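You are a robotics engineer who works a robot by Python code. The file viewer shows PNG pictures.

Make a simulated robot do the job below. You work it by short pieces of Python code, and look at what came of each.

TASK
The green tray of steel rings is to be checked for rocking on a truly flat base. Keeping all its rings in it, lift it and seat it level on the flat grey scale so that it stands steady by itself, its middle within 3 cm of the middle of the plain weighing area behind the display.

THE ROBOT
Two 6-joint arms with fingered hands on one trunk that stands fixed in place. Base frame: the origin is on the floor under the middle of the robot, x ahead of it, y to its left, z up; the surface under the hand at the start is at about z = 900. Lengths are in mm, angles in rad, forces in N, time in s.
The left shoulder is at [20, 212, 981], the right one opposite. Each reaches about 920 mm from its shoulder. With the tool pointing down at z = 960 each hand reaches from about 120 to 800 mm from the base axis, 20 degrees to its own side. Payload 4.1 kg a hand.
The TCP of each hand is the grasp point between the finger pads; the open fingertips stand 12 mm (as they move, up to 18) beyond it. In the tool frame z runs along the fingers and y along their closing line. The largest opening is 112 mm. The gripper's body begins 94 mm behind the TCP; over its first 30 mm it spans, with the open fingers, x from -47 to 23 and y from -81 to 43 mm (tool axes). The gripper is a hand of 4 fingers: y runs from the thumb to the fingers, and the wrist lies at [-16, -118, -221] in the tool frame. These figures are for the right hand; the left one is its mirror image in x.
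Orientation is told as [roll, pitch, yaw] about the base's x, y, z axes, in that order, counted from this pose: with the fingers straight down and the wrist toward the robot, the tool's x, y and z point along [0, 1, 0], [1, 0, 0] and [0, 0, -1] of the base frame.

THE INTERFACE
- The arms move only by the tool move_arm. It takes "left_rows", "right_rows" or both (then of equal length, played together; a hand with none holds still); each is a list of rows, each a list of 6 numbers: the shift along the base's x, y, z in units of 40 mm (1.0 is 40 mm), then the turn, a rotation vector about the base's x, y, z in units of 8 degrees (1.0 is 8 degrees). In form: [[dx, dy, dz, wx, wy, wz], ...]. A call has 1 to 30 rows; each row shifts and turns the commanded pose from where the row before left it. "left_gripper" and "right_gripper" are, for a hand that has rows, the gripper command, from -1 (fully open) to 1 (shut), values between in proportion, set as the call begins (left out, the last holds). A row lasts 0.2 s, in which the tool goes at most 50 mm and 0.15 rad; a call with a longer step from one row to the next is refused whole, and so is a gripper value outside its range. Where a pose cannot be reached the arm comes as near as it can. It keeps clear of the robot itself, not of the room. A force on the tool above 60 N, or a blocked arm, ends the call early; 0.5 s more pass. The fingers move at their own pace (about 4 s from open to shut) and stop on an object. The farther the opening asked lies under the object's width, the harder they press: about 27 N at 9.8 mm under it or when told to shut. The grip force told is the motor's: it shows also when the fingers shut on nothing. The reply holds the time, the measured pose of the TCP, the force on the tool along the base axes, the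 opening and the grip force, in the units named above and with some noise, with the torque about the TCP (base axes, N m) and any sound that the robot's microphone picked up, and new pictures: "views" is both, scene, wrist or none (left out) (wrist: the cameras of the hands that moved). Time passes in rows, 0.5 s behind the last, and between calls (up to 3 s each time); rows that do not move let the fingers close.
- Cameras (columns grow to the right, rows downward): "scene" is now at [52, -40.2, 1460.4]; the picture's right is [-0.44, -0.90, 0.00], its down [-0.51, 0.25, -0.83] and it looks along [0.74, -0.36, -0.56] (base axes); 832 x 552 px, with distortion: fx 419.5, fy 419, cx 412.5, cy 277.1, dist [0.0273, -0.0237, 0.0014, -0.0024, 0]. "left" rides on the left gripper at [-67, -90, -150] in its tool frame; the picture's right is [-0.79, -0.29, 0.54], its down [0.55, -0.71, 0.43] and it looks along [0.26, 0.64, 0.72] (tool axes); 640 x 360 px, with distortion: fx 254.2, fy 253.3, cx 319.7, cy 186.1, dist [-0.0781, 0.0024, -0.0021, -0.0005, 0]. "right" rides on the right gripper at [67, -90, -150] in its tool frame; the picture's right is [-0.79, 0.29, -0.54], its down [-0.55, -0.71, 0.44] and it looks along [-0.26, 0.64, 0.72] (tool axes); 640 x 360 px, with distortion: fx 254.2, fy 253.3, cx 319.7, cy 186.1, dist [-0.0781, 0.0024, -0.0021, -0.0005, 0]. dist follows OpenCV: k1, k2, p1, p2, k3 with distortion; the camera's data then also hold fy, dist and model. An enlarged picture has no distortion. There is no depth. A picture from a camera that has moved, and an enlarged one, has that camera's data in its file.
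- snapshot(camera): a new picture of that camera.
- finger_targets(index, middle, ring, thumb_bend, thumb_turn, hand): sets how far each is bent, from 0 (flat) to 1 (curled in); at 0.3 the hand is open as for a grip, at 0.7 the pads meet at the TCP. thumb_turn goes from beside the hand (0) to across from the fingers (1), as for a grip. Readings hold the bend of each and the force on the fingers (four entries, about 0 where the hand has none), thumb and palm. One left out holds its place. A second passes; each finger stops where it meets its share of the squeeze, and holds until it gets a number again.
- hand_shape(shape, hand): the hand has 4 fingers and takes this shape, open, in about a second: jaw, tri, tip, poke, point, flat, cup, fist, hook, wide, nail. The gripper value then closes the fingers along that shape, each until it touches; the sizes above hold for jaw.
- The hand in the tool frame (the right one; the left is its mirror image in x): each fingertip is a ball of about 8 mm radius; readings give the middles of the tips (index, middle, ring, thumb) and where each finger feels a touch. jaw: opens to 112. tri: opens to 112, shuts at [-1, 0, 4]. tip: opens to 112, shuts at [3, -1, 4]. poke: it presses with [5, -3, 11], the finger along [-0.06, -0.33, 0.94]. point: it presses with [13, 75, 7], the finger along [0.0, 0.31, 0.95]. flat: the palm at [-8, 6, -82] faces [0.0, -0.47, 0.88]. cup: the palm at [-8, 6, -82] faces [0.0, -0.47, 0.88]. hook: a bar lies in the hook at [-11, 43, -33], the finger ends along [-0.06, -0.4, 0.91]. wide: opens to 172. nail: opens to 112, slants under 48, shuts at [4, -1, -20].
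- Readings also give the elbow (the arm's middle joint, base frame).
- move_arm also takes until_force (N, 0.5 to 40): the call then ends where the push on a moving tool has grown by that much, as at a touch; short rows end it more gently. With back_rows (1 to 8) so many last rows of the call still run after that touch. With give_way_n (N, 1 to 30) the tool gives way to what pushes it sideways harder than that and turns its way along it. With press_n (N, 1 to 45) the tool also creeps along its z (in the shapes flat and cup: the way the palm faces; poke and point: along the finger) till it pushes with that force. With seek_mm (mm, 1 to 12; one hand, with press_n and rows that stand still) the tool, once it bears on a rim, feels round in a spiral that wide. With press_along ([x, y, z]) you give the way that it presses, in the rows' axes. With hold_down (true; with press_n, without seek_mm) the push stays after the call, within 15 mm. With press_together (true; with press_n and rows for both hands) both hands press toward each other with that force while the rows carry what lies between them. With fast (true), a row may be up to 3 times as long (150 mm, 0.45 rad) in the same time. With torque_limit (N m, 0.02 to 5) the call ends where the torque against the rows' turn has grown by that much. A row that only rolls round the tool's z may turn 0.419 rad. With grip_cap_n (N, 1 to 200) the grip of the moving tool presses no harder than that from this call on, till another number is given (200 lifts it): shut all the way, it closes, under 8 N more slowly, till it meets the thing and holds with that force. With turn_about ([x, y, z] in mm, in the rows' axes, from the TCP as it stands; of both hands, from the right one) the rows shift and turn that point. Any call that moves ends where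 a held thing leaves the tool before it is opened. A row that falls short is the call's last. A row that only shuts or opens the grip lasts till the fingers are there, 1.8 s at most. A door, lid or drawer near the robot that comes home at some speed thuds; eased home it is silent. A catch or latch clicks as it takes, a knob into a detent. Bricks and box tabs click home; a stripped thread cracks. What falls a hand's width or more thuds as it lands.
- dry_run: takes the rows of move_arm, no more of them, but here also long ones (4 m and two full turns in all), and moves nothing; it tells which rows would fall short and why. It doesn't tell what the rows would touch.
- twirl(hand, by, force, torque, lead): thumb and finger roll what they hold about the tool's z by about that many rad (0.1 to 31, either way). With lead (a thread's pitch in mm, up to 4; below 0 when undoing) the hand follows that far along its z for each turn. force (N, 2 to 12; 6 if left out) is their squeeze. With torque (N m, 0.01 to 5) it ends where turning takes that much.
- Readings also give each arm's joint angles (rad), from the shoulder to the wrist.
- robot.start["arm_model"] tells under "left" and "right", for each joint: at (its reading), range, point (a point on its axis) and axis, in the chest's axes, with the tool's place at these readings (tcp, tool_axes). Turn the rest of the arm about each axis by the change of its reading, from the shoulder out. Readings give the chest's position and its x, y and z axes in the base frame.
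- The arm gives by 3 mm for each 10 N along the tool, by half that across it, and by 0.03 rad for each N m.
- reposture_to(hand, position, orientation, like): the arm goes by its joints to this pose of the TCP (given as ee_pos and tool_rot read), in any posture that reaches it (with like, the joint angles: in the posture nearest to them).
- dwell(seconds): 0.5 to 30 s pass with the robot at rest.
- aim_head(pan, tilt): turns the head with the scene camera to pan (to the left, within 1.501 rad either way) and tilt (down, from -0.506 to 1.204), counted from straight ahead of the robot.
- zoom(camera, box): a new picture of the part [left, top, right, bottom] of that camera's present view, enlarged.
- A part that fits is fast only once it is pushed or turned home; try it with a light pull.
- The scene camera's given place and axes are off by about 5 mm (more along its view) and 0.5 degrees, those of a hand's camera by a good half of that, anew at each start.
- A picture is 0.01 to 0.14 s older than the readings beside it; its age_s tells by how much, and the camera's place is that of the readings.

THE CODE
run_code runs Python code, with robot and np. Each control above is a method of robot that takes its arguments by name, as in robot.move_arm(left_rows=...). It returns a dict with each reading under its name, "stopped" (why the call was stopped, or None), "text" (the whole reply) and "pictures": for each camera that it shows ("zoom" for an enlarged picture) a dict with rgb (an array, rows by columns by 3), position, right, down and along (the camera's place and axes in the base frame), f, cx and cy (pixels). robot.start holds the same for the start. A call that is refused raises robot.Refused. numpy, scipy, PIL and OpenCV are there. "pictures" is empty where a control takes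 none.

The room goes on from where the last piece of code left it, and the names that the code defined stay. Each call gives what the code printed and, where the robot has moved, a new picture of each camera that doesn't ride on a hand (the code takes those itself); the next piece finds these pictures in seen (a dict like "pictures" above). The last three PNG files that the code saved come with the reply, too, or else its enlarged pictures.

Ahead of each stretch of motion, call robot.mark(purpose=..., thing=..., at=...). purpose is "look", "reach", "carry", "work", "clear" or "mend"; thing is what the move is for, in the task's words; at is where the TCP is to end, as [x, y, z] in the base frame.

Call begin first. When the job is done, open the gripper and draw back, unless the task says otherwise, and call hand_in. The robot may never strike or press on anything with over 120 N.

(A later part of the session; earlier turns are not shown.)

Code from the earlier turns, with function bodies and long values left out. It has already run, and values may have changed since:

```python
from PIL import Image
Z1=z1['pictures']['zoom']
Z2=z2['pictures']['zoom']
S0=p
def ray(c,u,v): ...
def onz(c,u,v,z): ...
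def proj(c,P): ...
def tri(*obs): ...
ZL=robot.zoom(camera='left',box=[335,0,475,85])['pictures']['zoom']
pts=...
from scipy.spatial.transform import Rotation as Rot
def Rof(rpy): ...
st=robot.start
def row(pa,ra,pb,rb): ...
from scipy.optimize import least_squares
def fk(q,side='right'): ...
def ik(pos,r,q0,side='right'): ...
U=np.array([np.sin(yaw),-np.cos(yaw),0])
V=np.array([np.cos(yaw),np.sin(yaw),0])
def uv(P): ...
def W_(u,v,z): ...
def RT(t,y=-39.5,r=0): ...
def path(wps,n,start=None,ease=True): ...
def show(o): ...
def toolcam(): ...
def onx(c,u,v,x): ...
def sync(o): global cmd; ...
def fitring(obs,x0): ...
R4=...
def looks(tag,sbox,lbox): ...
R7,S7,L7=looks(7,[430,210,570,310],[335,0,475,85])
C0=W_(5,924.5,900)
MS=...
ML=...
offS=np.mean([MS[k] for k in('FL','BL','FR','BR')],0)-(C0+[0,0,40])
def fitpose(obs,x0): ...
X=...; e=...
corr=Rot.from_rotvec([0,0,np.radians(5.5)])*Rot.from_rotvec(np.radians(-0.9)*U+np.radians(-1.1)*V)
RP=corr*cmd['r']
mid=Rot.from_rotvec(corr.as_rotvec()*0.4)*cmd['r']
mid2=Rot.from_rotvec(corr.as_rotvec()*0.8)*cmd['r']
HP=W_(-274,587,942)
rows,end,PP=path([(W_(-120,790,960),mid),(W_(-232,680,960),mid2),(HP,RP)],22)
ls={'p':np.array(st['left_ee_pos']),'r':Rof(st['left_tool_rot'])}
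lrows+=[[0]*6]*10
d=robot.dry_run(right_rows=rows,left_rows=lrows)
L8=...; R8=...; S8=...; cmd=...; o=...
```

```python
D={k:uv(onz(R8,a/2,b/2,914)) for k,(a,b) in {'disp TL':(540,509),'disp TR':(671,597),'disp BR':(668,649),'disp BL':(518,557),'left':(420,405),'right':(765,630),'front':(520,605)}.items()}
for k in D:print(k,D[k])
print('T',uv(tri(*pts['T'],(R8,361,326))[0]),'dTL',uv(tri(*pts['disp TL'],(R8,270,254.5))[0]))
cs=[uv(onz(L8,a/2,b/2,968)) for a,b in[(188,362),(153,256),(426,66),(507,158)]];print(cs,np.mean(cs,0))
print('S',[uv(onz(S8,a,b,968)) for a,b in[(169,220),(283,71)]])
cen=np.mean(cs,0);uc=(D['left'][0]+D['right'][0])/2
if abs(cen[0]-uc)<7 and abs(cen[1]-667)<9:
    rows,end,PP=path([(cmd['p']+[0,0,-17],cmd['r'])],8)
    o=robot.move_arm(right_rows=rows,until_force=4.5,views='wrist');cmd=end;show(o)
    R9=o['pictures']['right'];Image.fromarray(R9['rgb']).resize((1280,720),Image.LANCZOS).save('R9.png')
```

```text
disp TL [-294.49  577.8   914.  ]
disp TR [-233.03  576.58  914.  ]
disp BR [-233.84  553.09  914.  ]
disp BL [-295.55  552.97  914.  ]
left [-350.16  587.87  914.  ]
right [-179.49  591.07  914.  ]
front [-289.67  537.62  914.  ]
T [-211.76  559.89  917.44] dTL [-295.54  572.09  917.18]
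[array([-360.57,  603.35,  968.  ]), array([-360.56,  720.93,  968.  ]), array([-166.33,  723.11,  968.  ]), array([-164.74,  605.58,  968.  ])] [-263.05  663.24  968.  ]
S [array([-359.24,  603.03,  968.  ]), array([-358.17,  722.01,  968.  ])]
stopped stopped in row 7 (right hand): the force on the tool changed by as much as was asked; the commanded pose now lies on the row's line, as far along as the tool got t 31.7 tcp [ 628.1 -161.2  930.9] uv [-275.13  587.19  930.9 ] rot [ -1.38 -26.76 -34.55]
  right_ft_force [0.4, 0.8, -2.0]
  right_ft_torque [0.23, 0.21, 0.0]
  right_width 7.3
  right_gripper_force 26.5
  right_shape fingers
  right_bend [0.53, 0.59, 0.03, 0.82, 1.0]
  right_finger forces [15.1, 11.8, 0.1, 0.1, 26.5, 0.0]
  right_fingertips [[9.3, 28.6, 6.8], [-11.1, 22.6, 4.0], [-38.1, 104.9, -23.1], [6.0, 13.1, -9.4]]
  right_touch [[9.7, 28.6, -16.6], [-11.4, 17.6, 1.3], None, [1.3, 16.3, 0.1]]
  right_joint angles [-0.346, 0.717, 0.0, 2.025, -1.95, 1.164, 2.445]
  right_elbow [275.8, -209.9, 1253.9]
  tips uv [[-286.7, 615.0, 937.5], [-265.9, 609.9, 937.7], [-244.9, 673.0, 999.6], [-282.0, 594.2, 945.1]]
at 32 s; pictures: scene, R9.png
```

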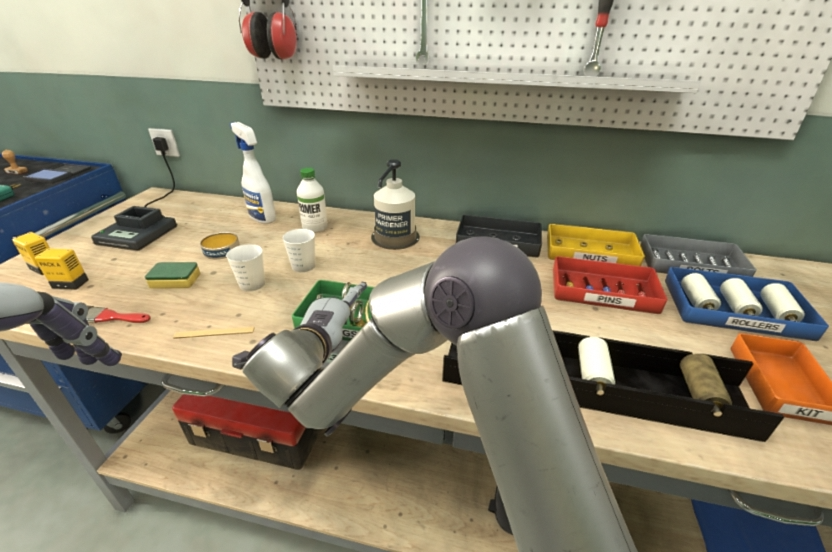

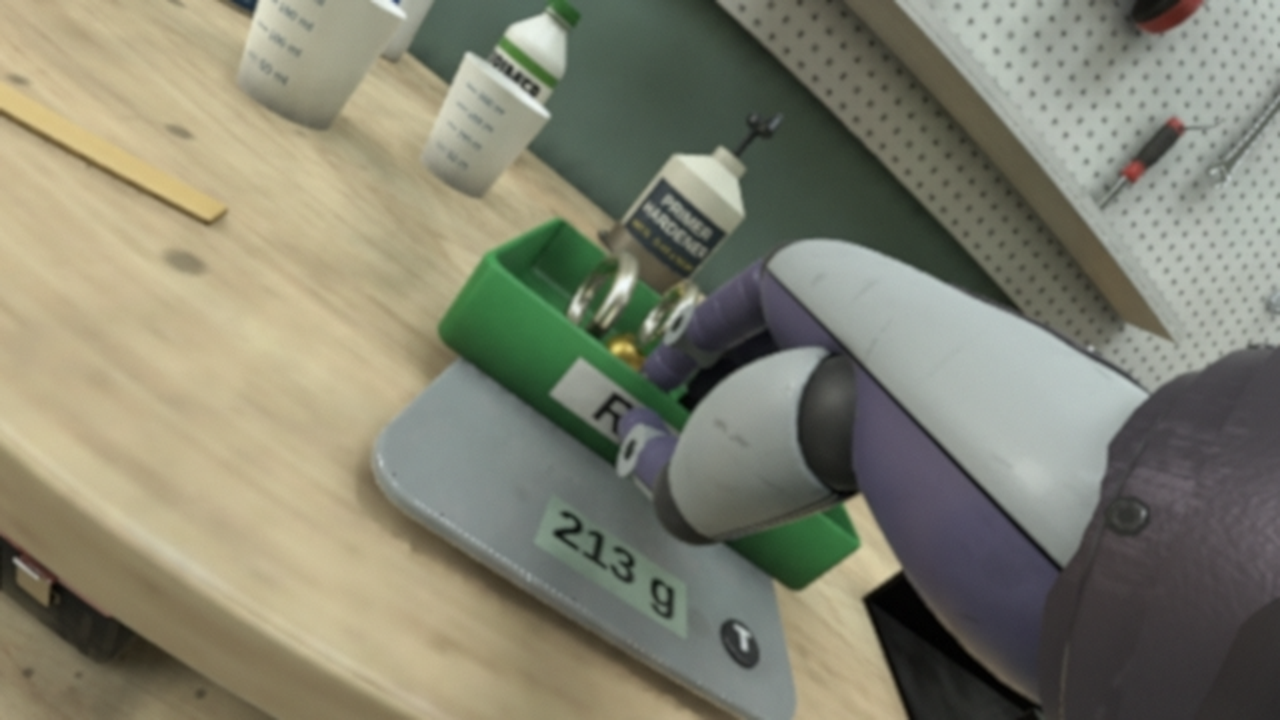

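```python
sync(o)
rows,end,PP=path([(cmd['p']+[0,0,-0.5],Rot.from_rotvec(np.radians(-1.4)*U)*cmd['r'])],3)
o=robot.move_arm(right_rows=rows,views='wrist');cmd=end;show(o)
R9=o['pictures']['right'];Image.fromarray(R9['rgb']).resize((1280,720),Image.LANCZOS).save('R9.png')
```

```text
stopped None t 32.4 tcp [ 627.7 -161.6  930.4] uv [-274.57  587.14  930.4 ] rot [ -1.15 -26.07 -34.66]
  right_ft_force [-0.2, -1.0, -2.6]
  right_ft_torque [0.2, 0.22, 0.01]
  right_width 7.3
  right_gripper_force 24.5
  right_shape fingers
  right_bend [0.53, 0.59, 0.03, 0.82, 1.0]
  right_finger forces [13.4, 11.5, 0.0, 0.0, 24.5, 0.0]
  right_fingertips [[9.3, 28.6, 6.8], [-11.1, 22.6, 4.0], [-38.1, 104.9, -23.1], [6.0, 13.1, -9.4]]
  right_touch [[10.6, 28.8, -16.4], [-10.4, 18.0, 2.2], None, [2.1, 16.6, -0.3]]
  right_joint angles [-0.346, 0.712, 0.0, 2.021, -1.937, 1.15, 2.436]
  right_elbow [273.9, -216.8, 1253.8]
  tips uv [[-286.1, 615.0, 936.7], [-265.3, 610.0, 936.9], [-244.1, 673.8, 997.9], [-281.4, 594.3, 944.5]]
at 32 s; pictures: scene, R9.png
```

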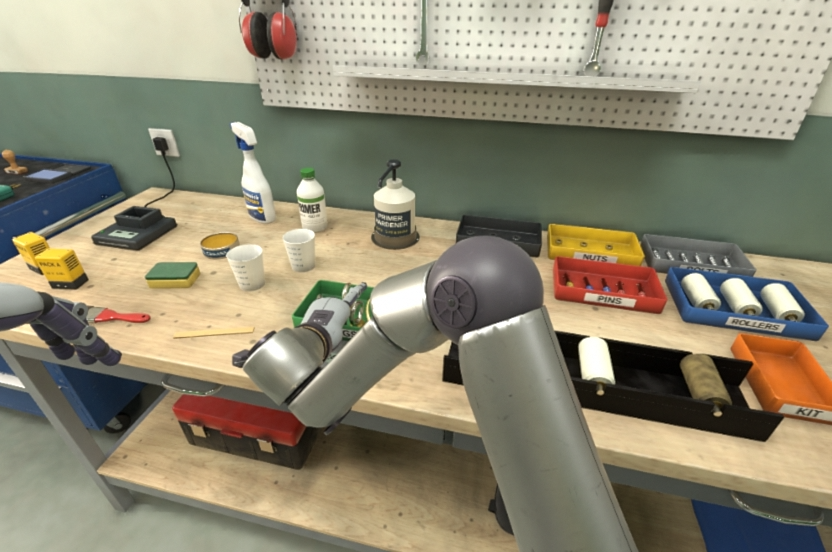

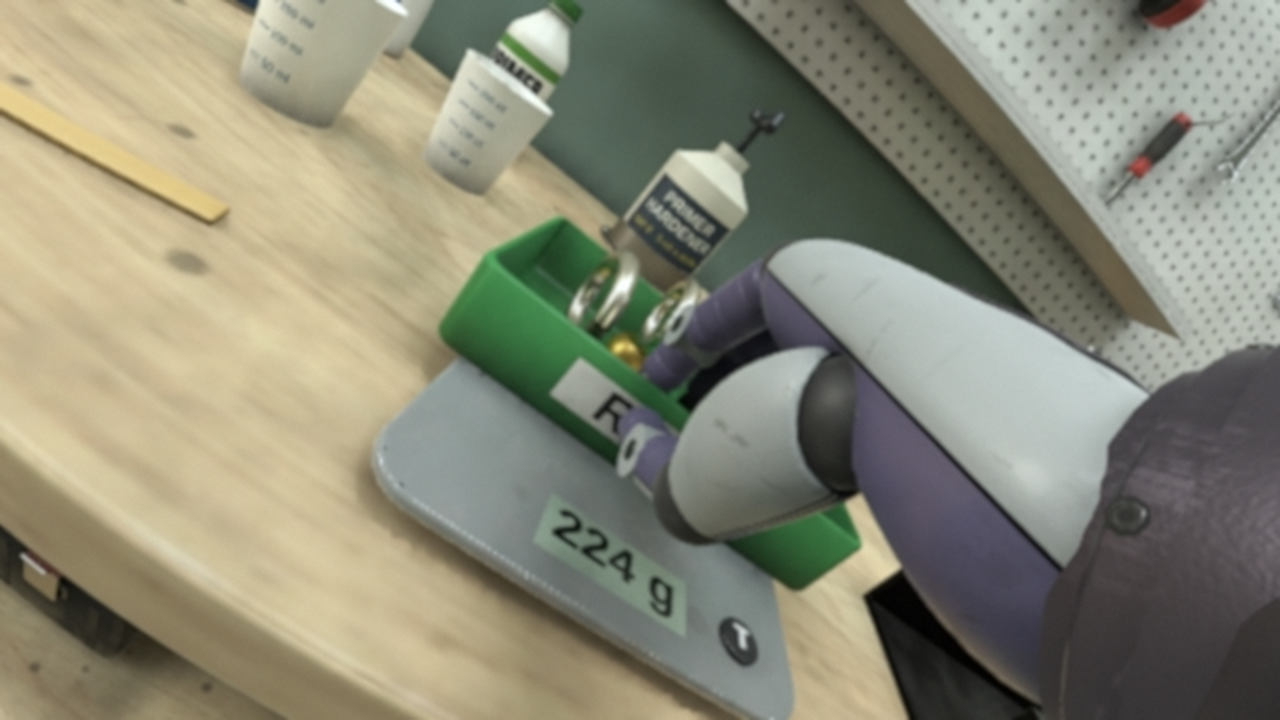

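```python
E=W_(-170,480,1100)
robot.mark(purpose='clear',thing='green tray of steel rings',at=[float(x) for x in E])
o=robot.finger_targets(index=0.5,middle=0.55,thumb_bend=0.73,hand='right');show(o)
R10,S10,L10=looks(10,[260,260,440,390],[330,30,480,140])
```

```text
stopped None t 33.5 tcp [ 629.3 -162.1  932.5] uv [-275.2   588.69  932.5 ] rot [ -1.09 -25.84 -34.84]
  right_ft_force [-0.9, 0.8, 3.8]
  right_mean force [-0.22, 0.07, 2.2]
  right_ft_torque [-0.01, 0.06, -0.02]
  right_width 28.4
  right_gripper_force 1.8
  right_shape fingers
  right_bend [0.49, 0.55, 0.03, 0.69, 1.0]
  right_finger forces [0.1, 0.0, 0.0, 0.0, 3.6, 0.0]
  right_fingertips [[8.9, 35.1, 5.6], [-10.7, 28.7, 4.2], [-38.1, 104.9, -23.1], [0.6, -7.8, 1.9]]
  right_touch [None, None, None, [2.8, -9.6, 12.2]]
  right_joint angles [-0.347, 0.709, 0.0, 2.014, -1.927, 1.143, 2.426]
  right_elbow [272.7, -211.8, 1254.0]
  tips uv [[-286.7, 622.0, 942.6], [-266.7, 617.0, 941.4], [-244.5, 675.5, 999.7], [-275.3, 582.5, 927.4]]
at 34 s; pictures: scene, R10.png, S10.png, L10.png
```

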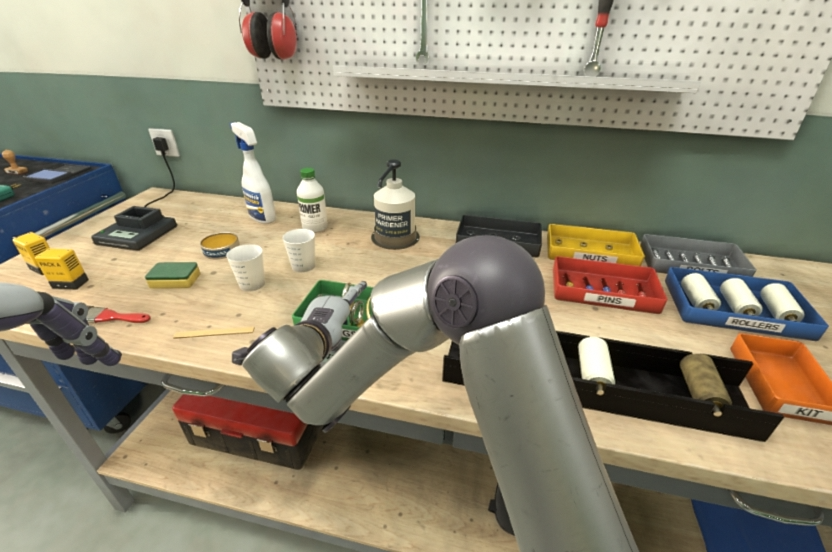

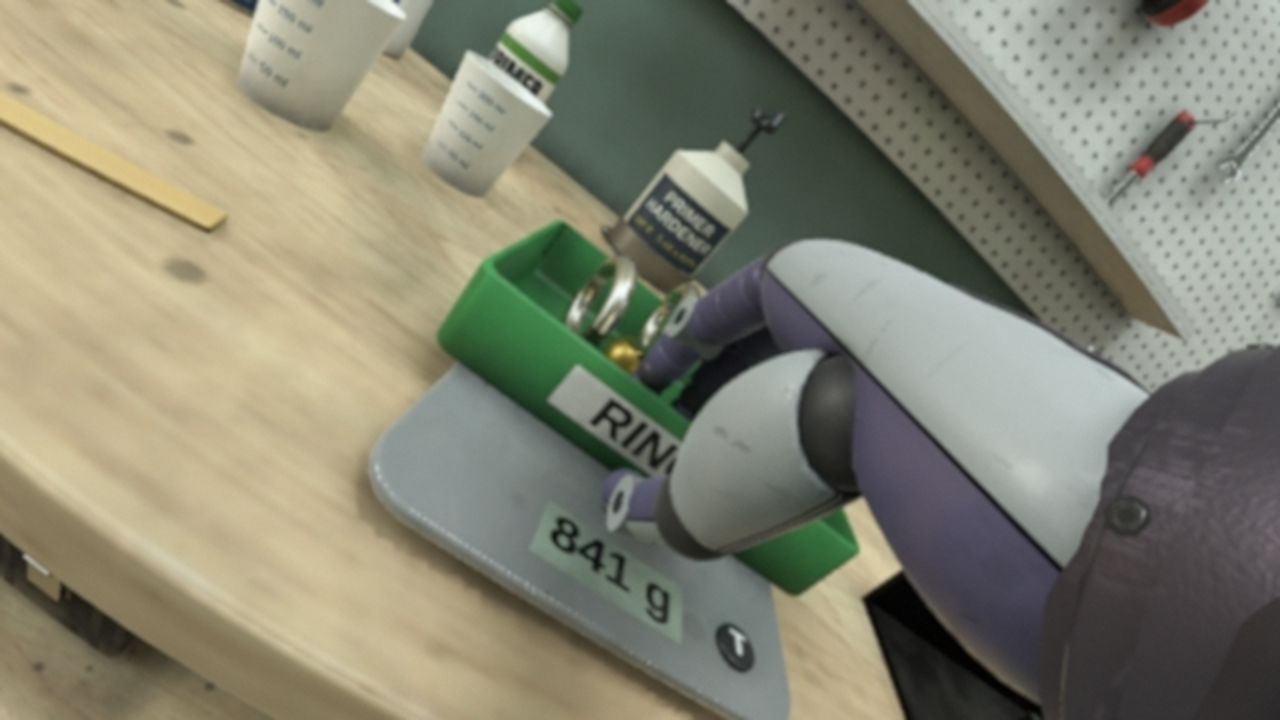

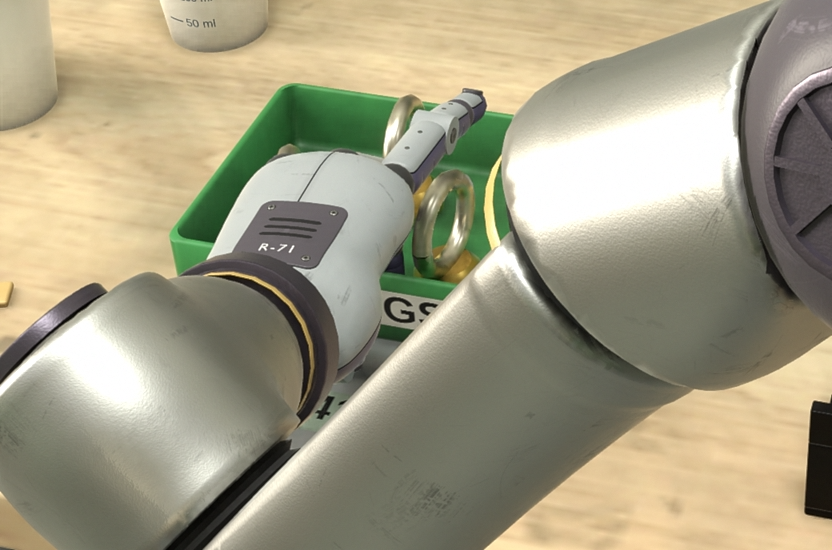

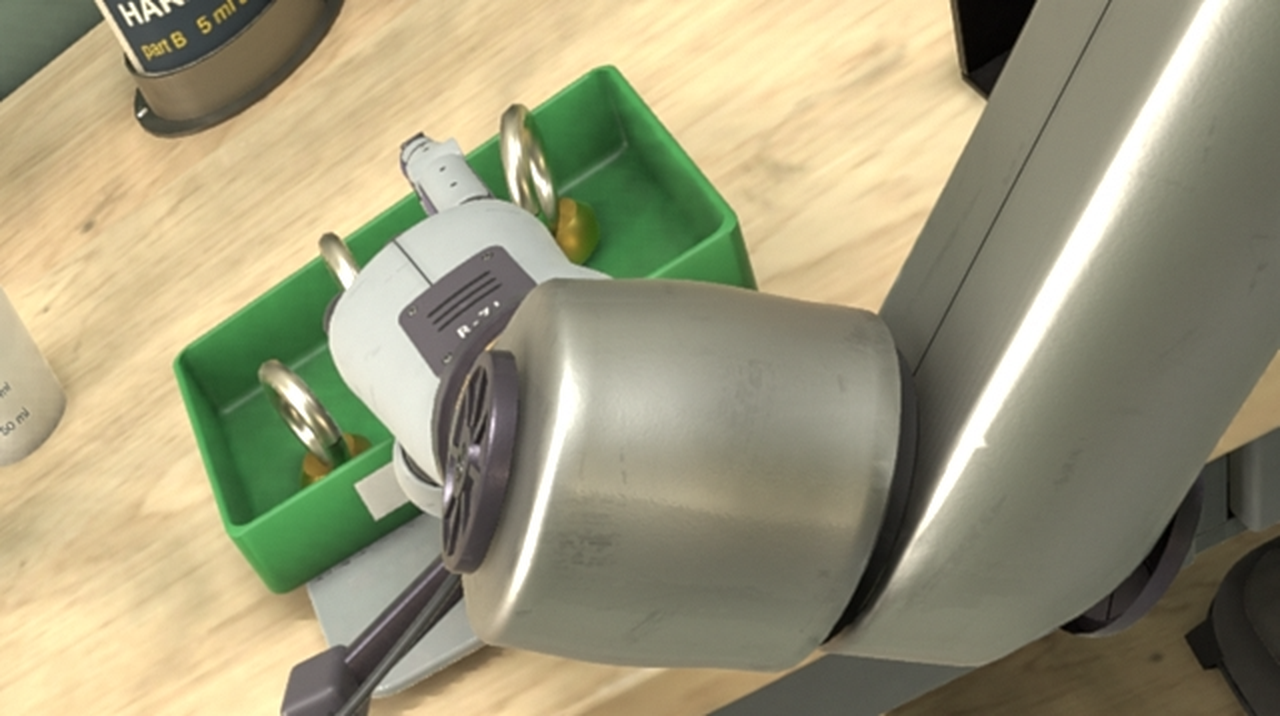

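```python
E=W_(-70,510,1150)
rows1,end1,_=path([(cmd['p']+[0,0,70],cmd['r'])],6)
rows2,end2,_=path([(W_(-235,560,1075),RT(19,-34)),(E,RT(8,-32))],12,start=end1)
d=robot.dry_run(right_rows=rows1+rows2);print(d['text'])
if 'fall short' not in d['text']:
    robot.mark(purpose='clear',thing='green tray of steel rings',at=[float(x) for x in E])
    o=robot.move_arm(right_rows=rows1);cmd=end1;show(o)
    if not o['stopped'] and max(o['right_finger forces'])<1:
        o=robot.move_arm(right_rows=rows2,right_gripper=-1);cmd=end2;show(o)
    R11,S11,L11=looks(11,[270,270,420,390],[330,30,480,140])
```

```text
every row is in reach
right fingertips at the last pose, as now bent (base frame): [[473.0, -282.0, 1148.0], [457.0, -296.0, 1149.0], [504.0, -357.0, 1187.0], [432.0, -267.0, 1146.0]]
stopped None t 35.8 tcp [ 628.6 -162.7  999. ] uv [-274.3   588.53  999.  ] rot [ -1.2  -25.61 -34.72]
  right_ft_force [0.0, -0.3, -0.8]
  right_ft_torque [0.03, 0.02, 0.0]
  right_width 30.0
  right_gripper_force 0.1
  right_shape fingers
  right_bend [0.5, 0.55, 0.03, 0.71, 1.0]
  right_finger forces [0.1, 0.0, 0.0, 0.1, 0.1, 0.1]
  right_fingertips [[8.0, 35.5, 5.3], [-10.7, 28.7, 4.2], [-38.1, 104.9, -23.1], [-1.3, -9.1, 2.9]]
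  right_joint angles [-0.408, 0.611, 0.0, 1.943, -1.791, 1.121, 2.234]
  right_elbow [242.7, -219.8, 1282.1]
  tips uv [[-285.0, 622.1, 1009.4], [-265.8, 616.9, 1007.8], [-243.8, 675.6, 1065.9], [-272.4, 581.7, 992.5]]
stopped None t 38.6 tcp [ 438.7 -271.5 1150.9] uv [ -69.55  511.21 1150.9 ] rot [  0.17  -8.25 -32.03]
  right_ft_force [-0.1, 0.1, -0.4]
  right_ft_torque [-0.02, 0.01, 0.02]
  right_width 171.2
  right_gripper_force 0.1
  right_shape wide
  right_bend [0.12, 0.14, 0.11, 0.0, 1.0]
  right_finger forces [0.1, 0.0, 0.0, 0.1, 0.1, 0.0]
  right_fingertips [[15.4, 91.6, -19.5], [-11.6, 94.4, -19.2], [-36.9, 93.1, -23.4], [0.9, -93.0, -18.5]]
  right_joint angles [-0.525, -0.051, 0.0, 2.03, -1.115, 1.141, 1.452]
  right_elbow [36.7, -332.1, 1335.5]
  tips uv [[-96.2, 596.3, 1183.4], [-69.8, 602.6, 1183.4], [-44.4, 604.1, 1187.3], [-58.1, 417.2, 1155.9]]
at 39 s; pictures: scene, R11.png, S11.png, L11.png
```

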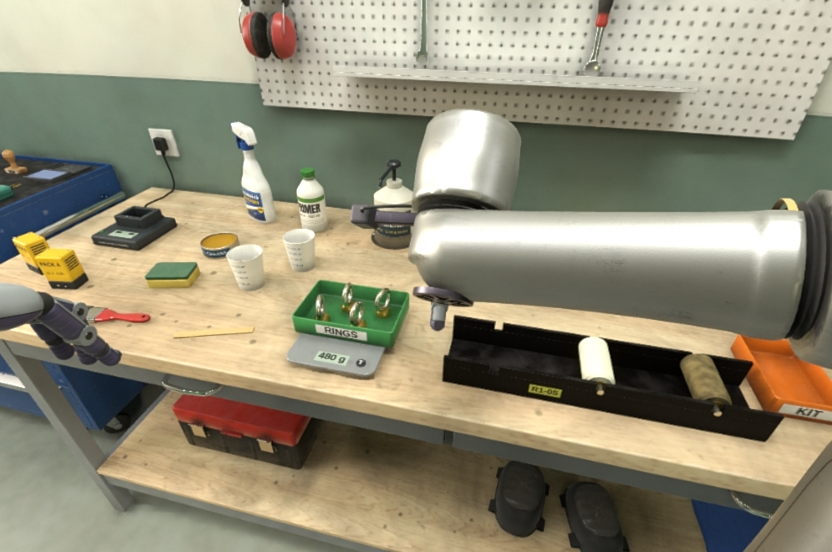

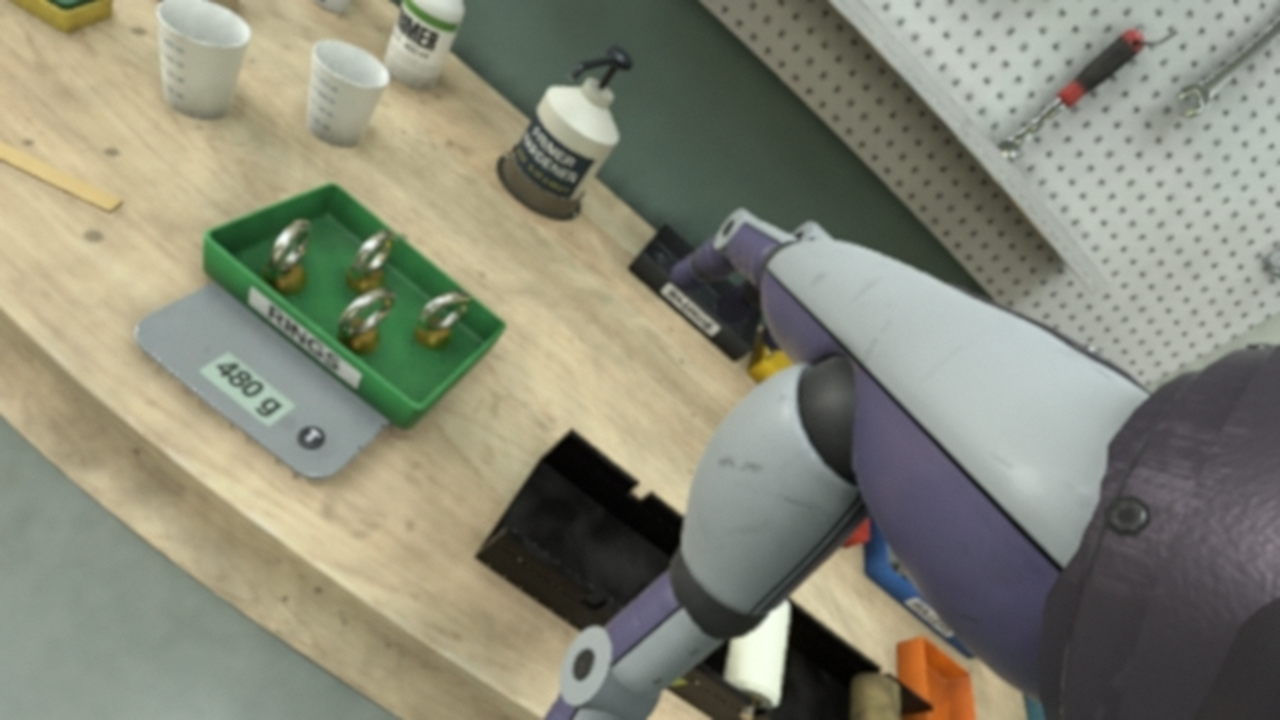

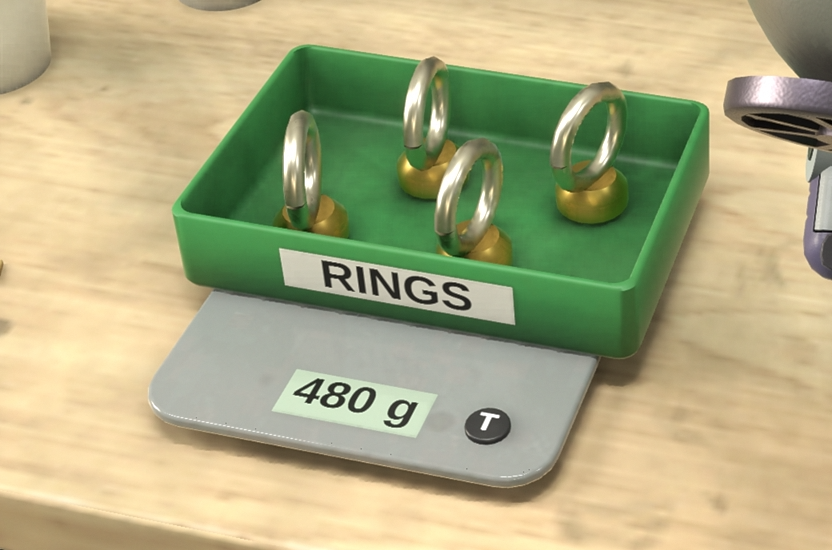

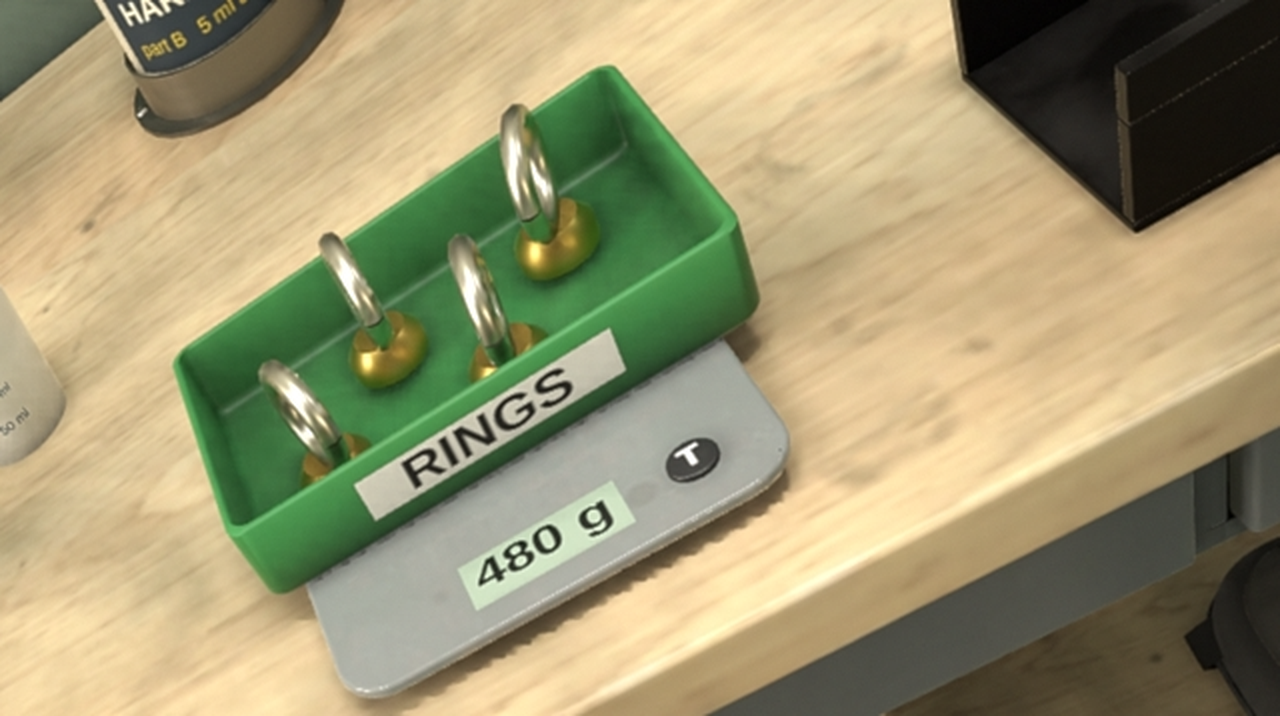

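```python
cs=[]
for s_,l_,r_ in [((176,211),(234,533),(205,235)),((298,45),(176,360),(332,183)),((706,103),(608,66),(505,325)),((631,288),(737,220),(416,412))]:
    P,e=tri((S11,*s_),(L11,l_[0]/2,l_[1]/2),(R11,r_[0]/2,r_[1]/2));cs.append(uv(P));print(uv(P),e)
print('tray centre',np.mean(cs,0))
zs=917
g=lambda a:uv(onz(Z2,*a,zs))
print('area centre',(g((150,362))[0]+g((565,445))[0])/2,(g((365,374))[1]+g((520,97))[1])/2)
print('T before/after',g((491,417)),uv(onz(S11,488,423,zs)))
```

```text
[-361.49  609.64  954.21] [1.9, 0.9, 1.3]
[-360.95  730.44  955.64] [1.6, 0.7, 1.5]
[-166.32  725.01  959.41] [1.2, 1.1, 1.8]
[-166.11  599.95  961.07] [1.1, 0.7, 0.7]
tray centre [-263.72  666.26  957.58]
area centre -265.51029734380774 658.3099878128677
T before/after [-212.93  558.27  917.  ] [-212.82  558.13  917.  ]
at 39 s; pictures: none, as the robot has not moved
```

Request:
hand_in()

```text
Handed in.
```

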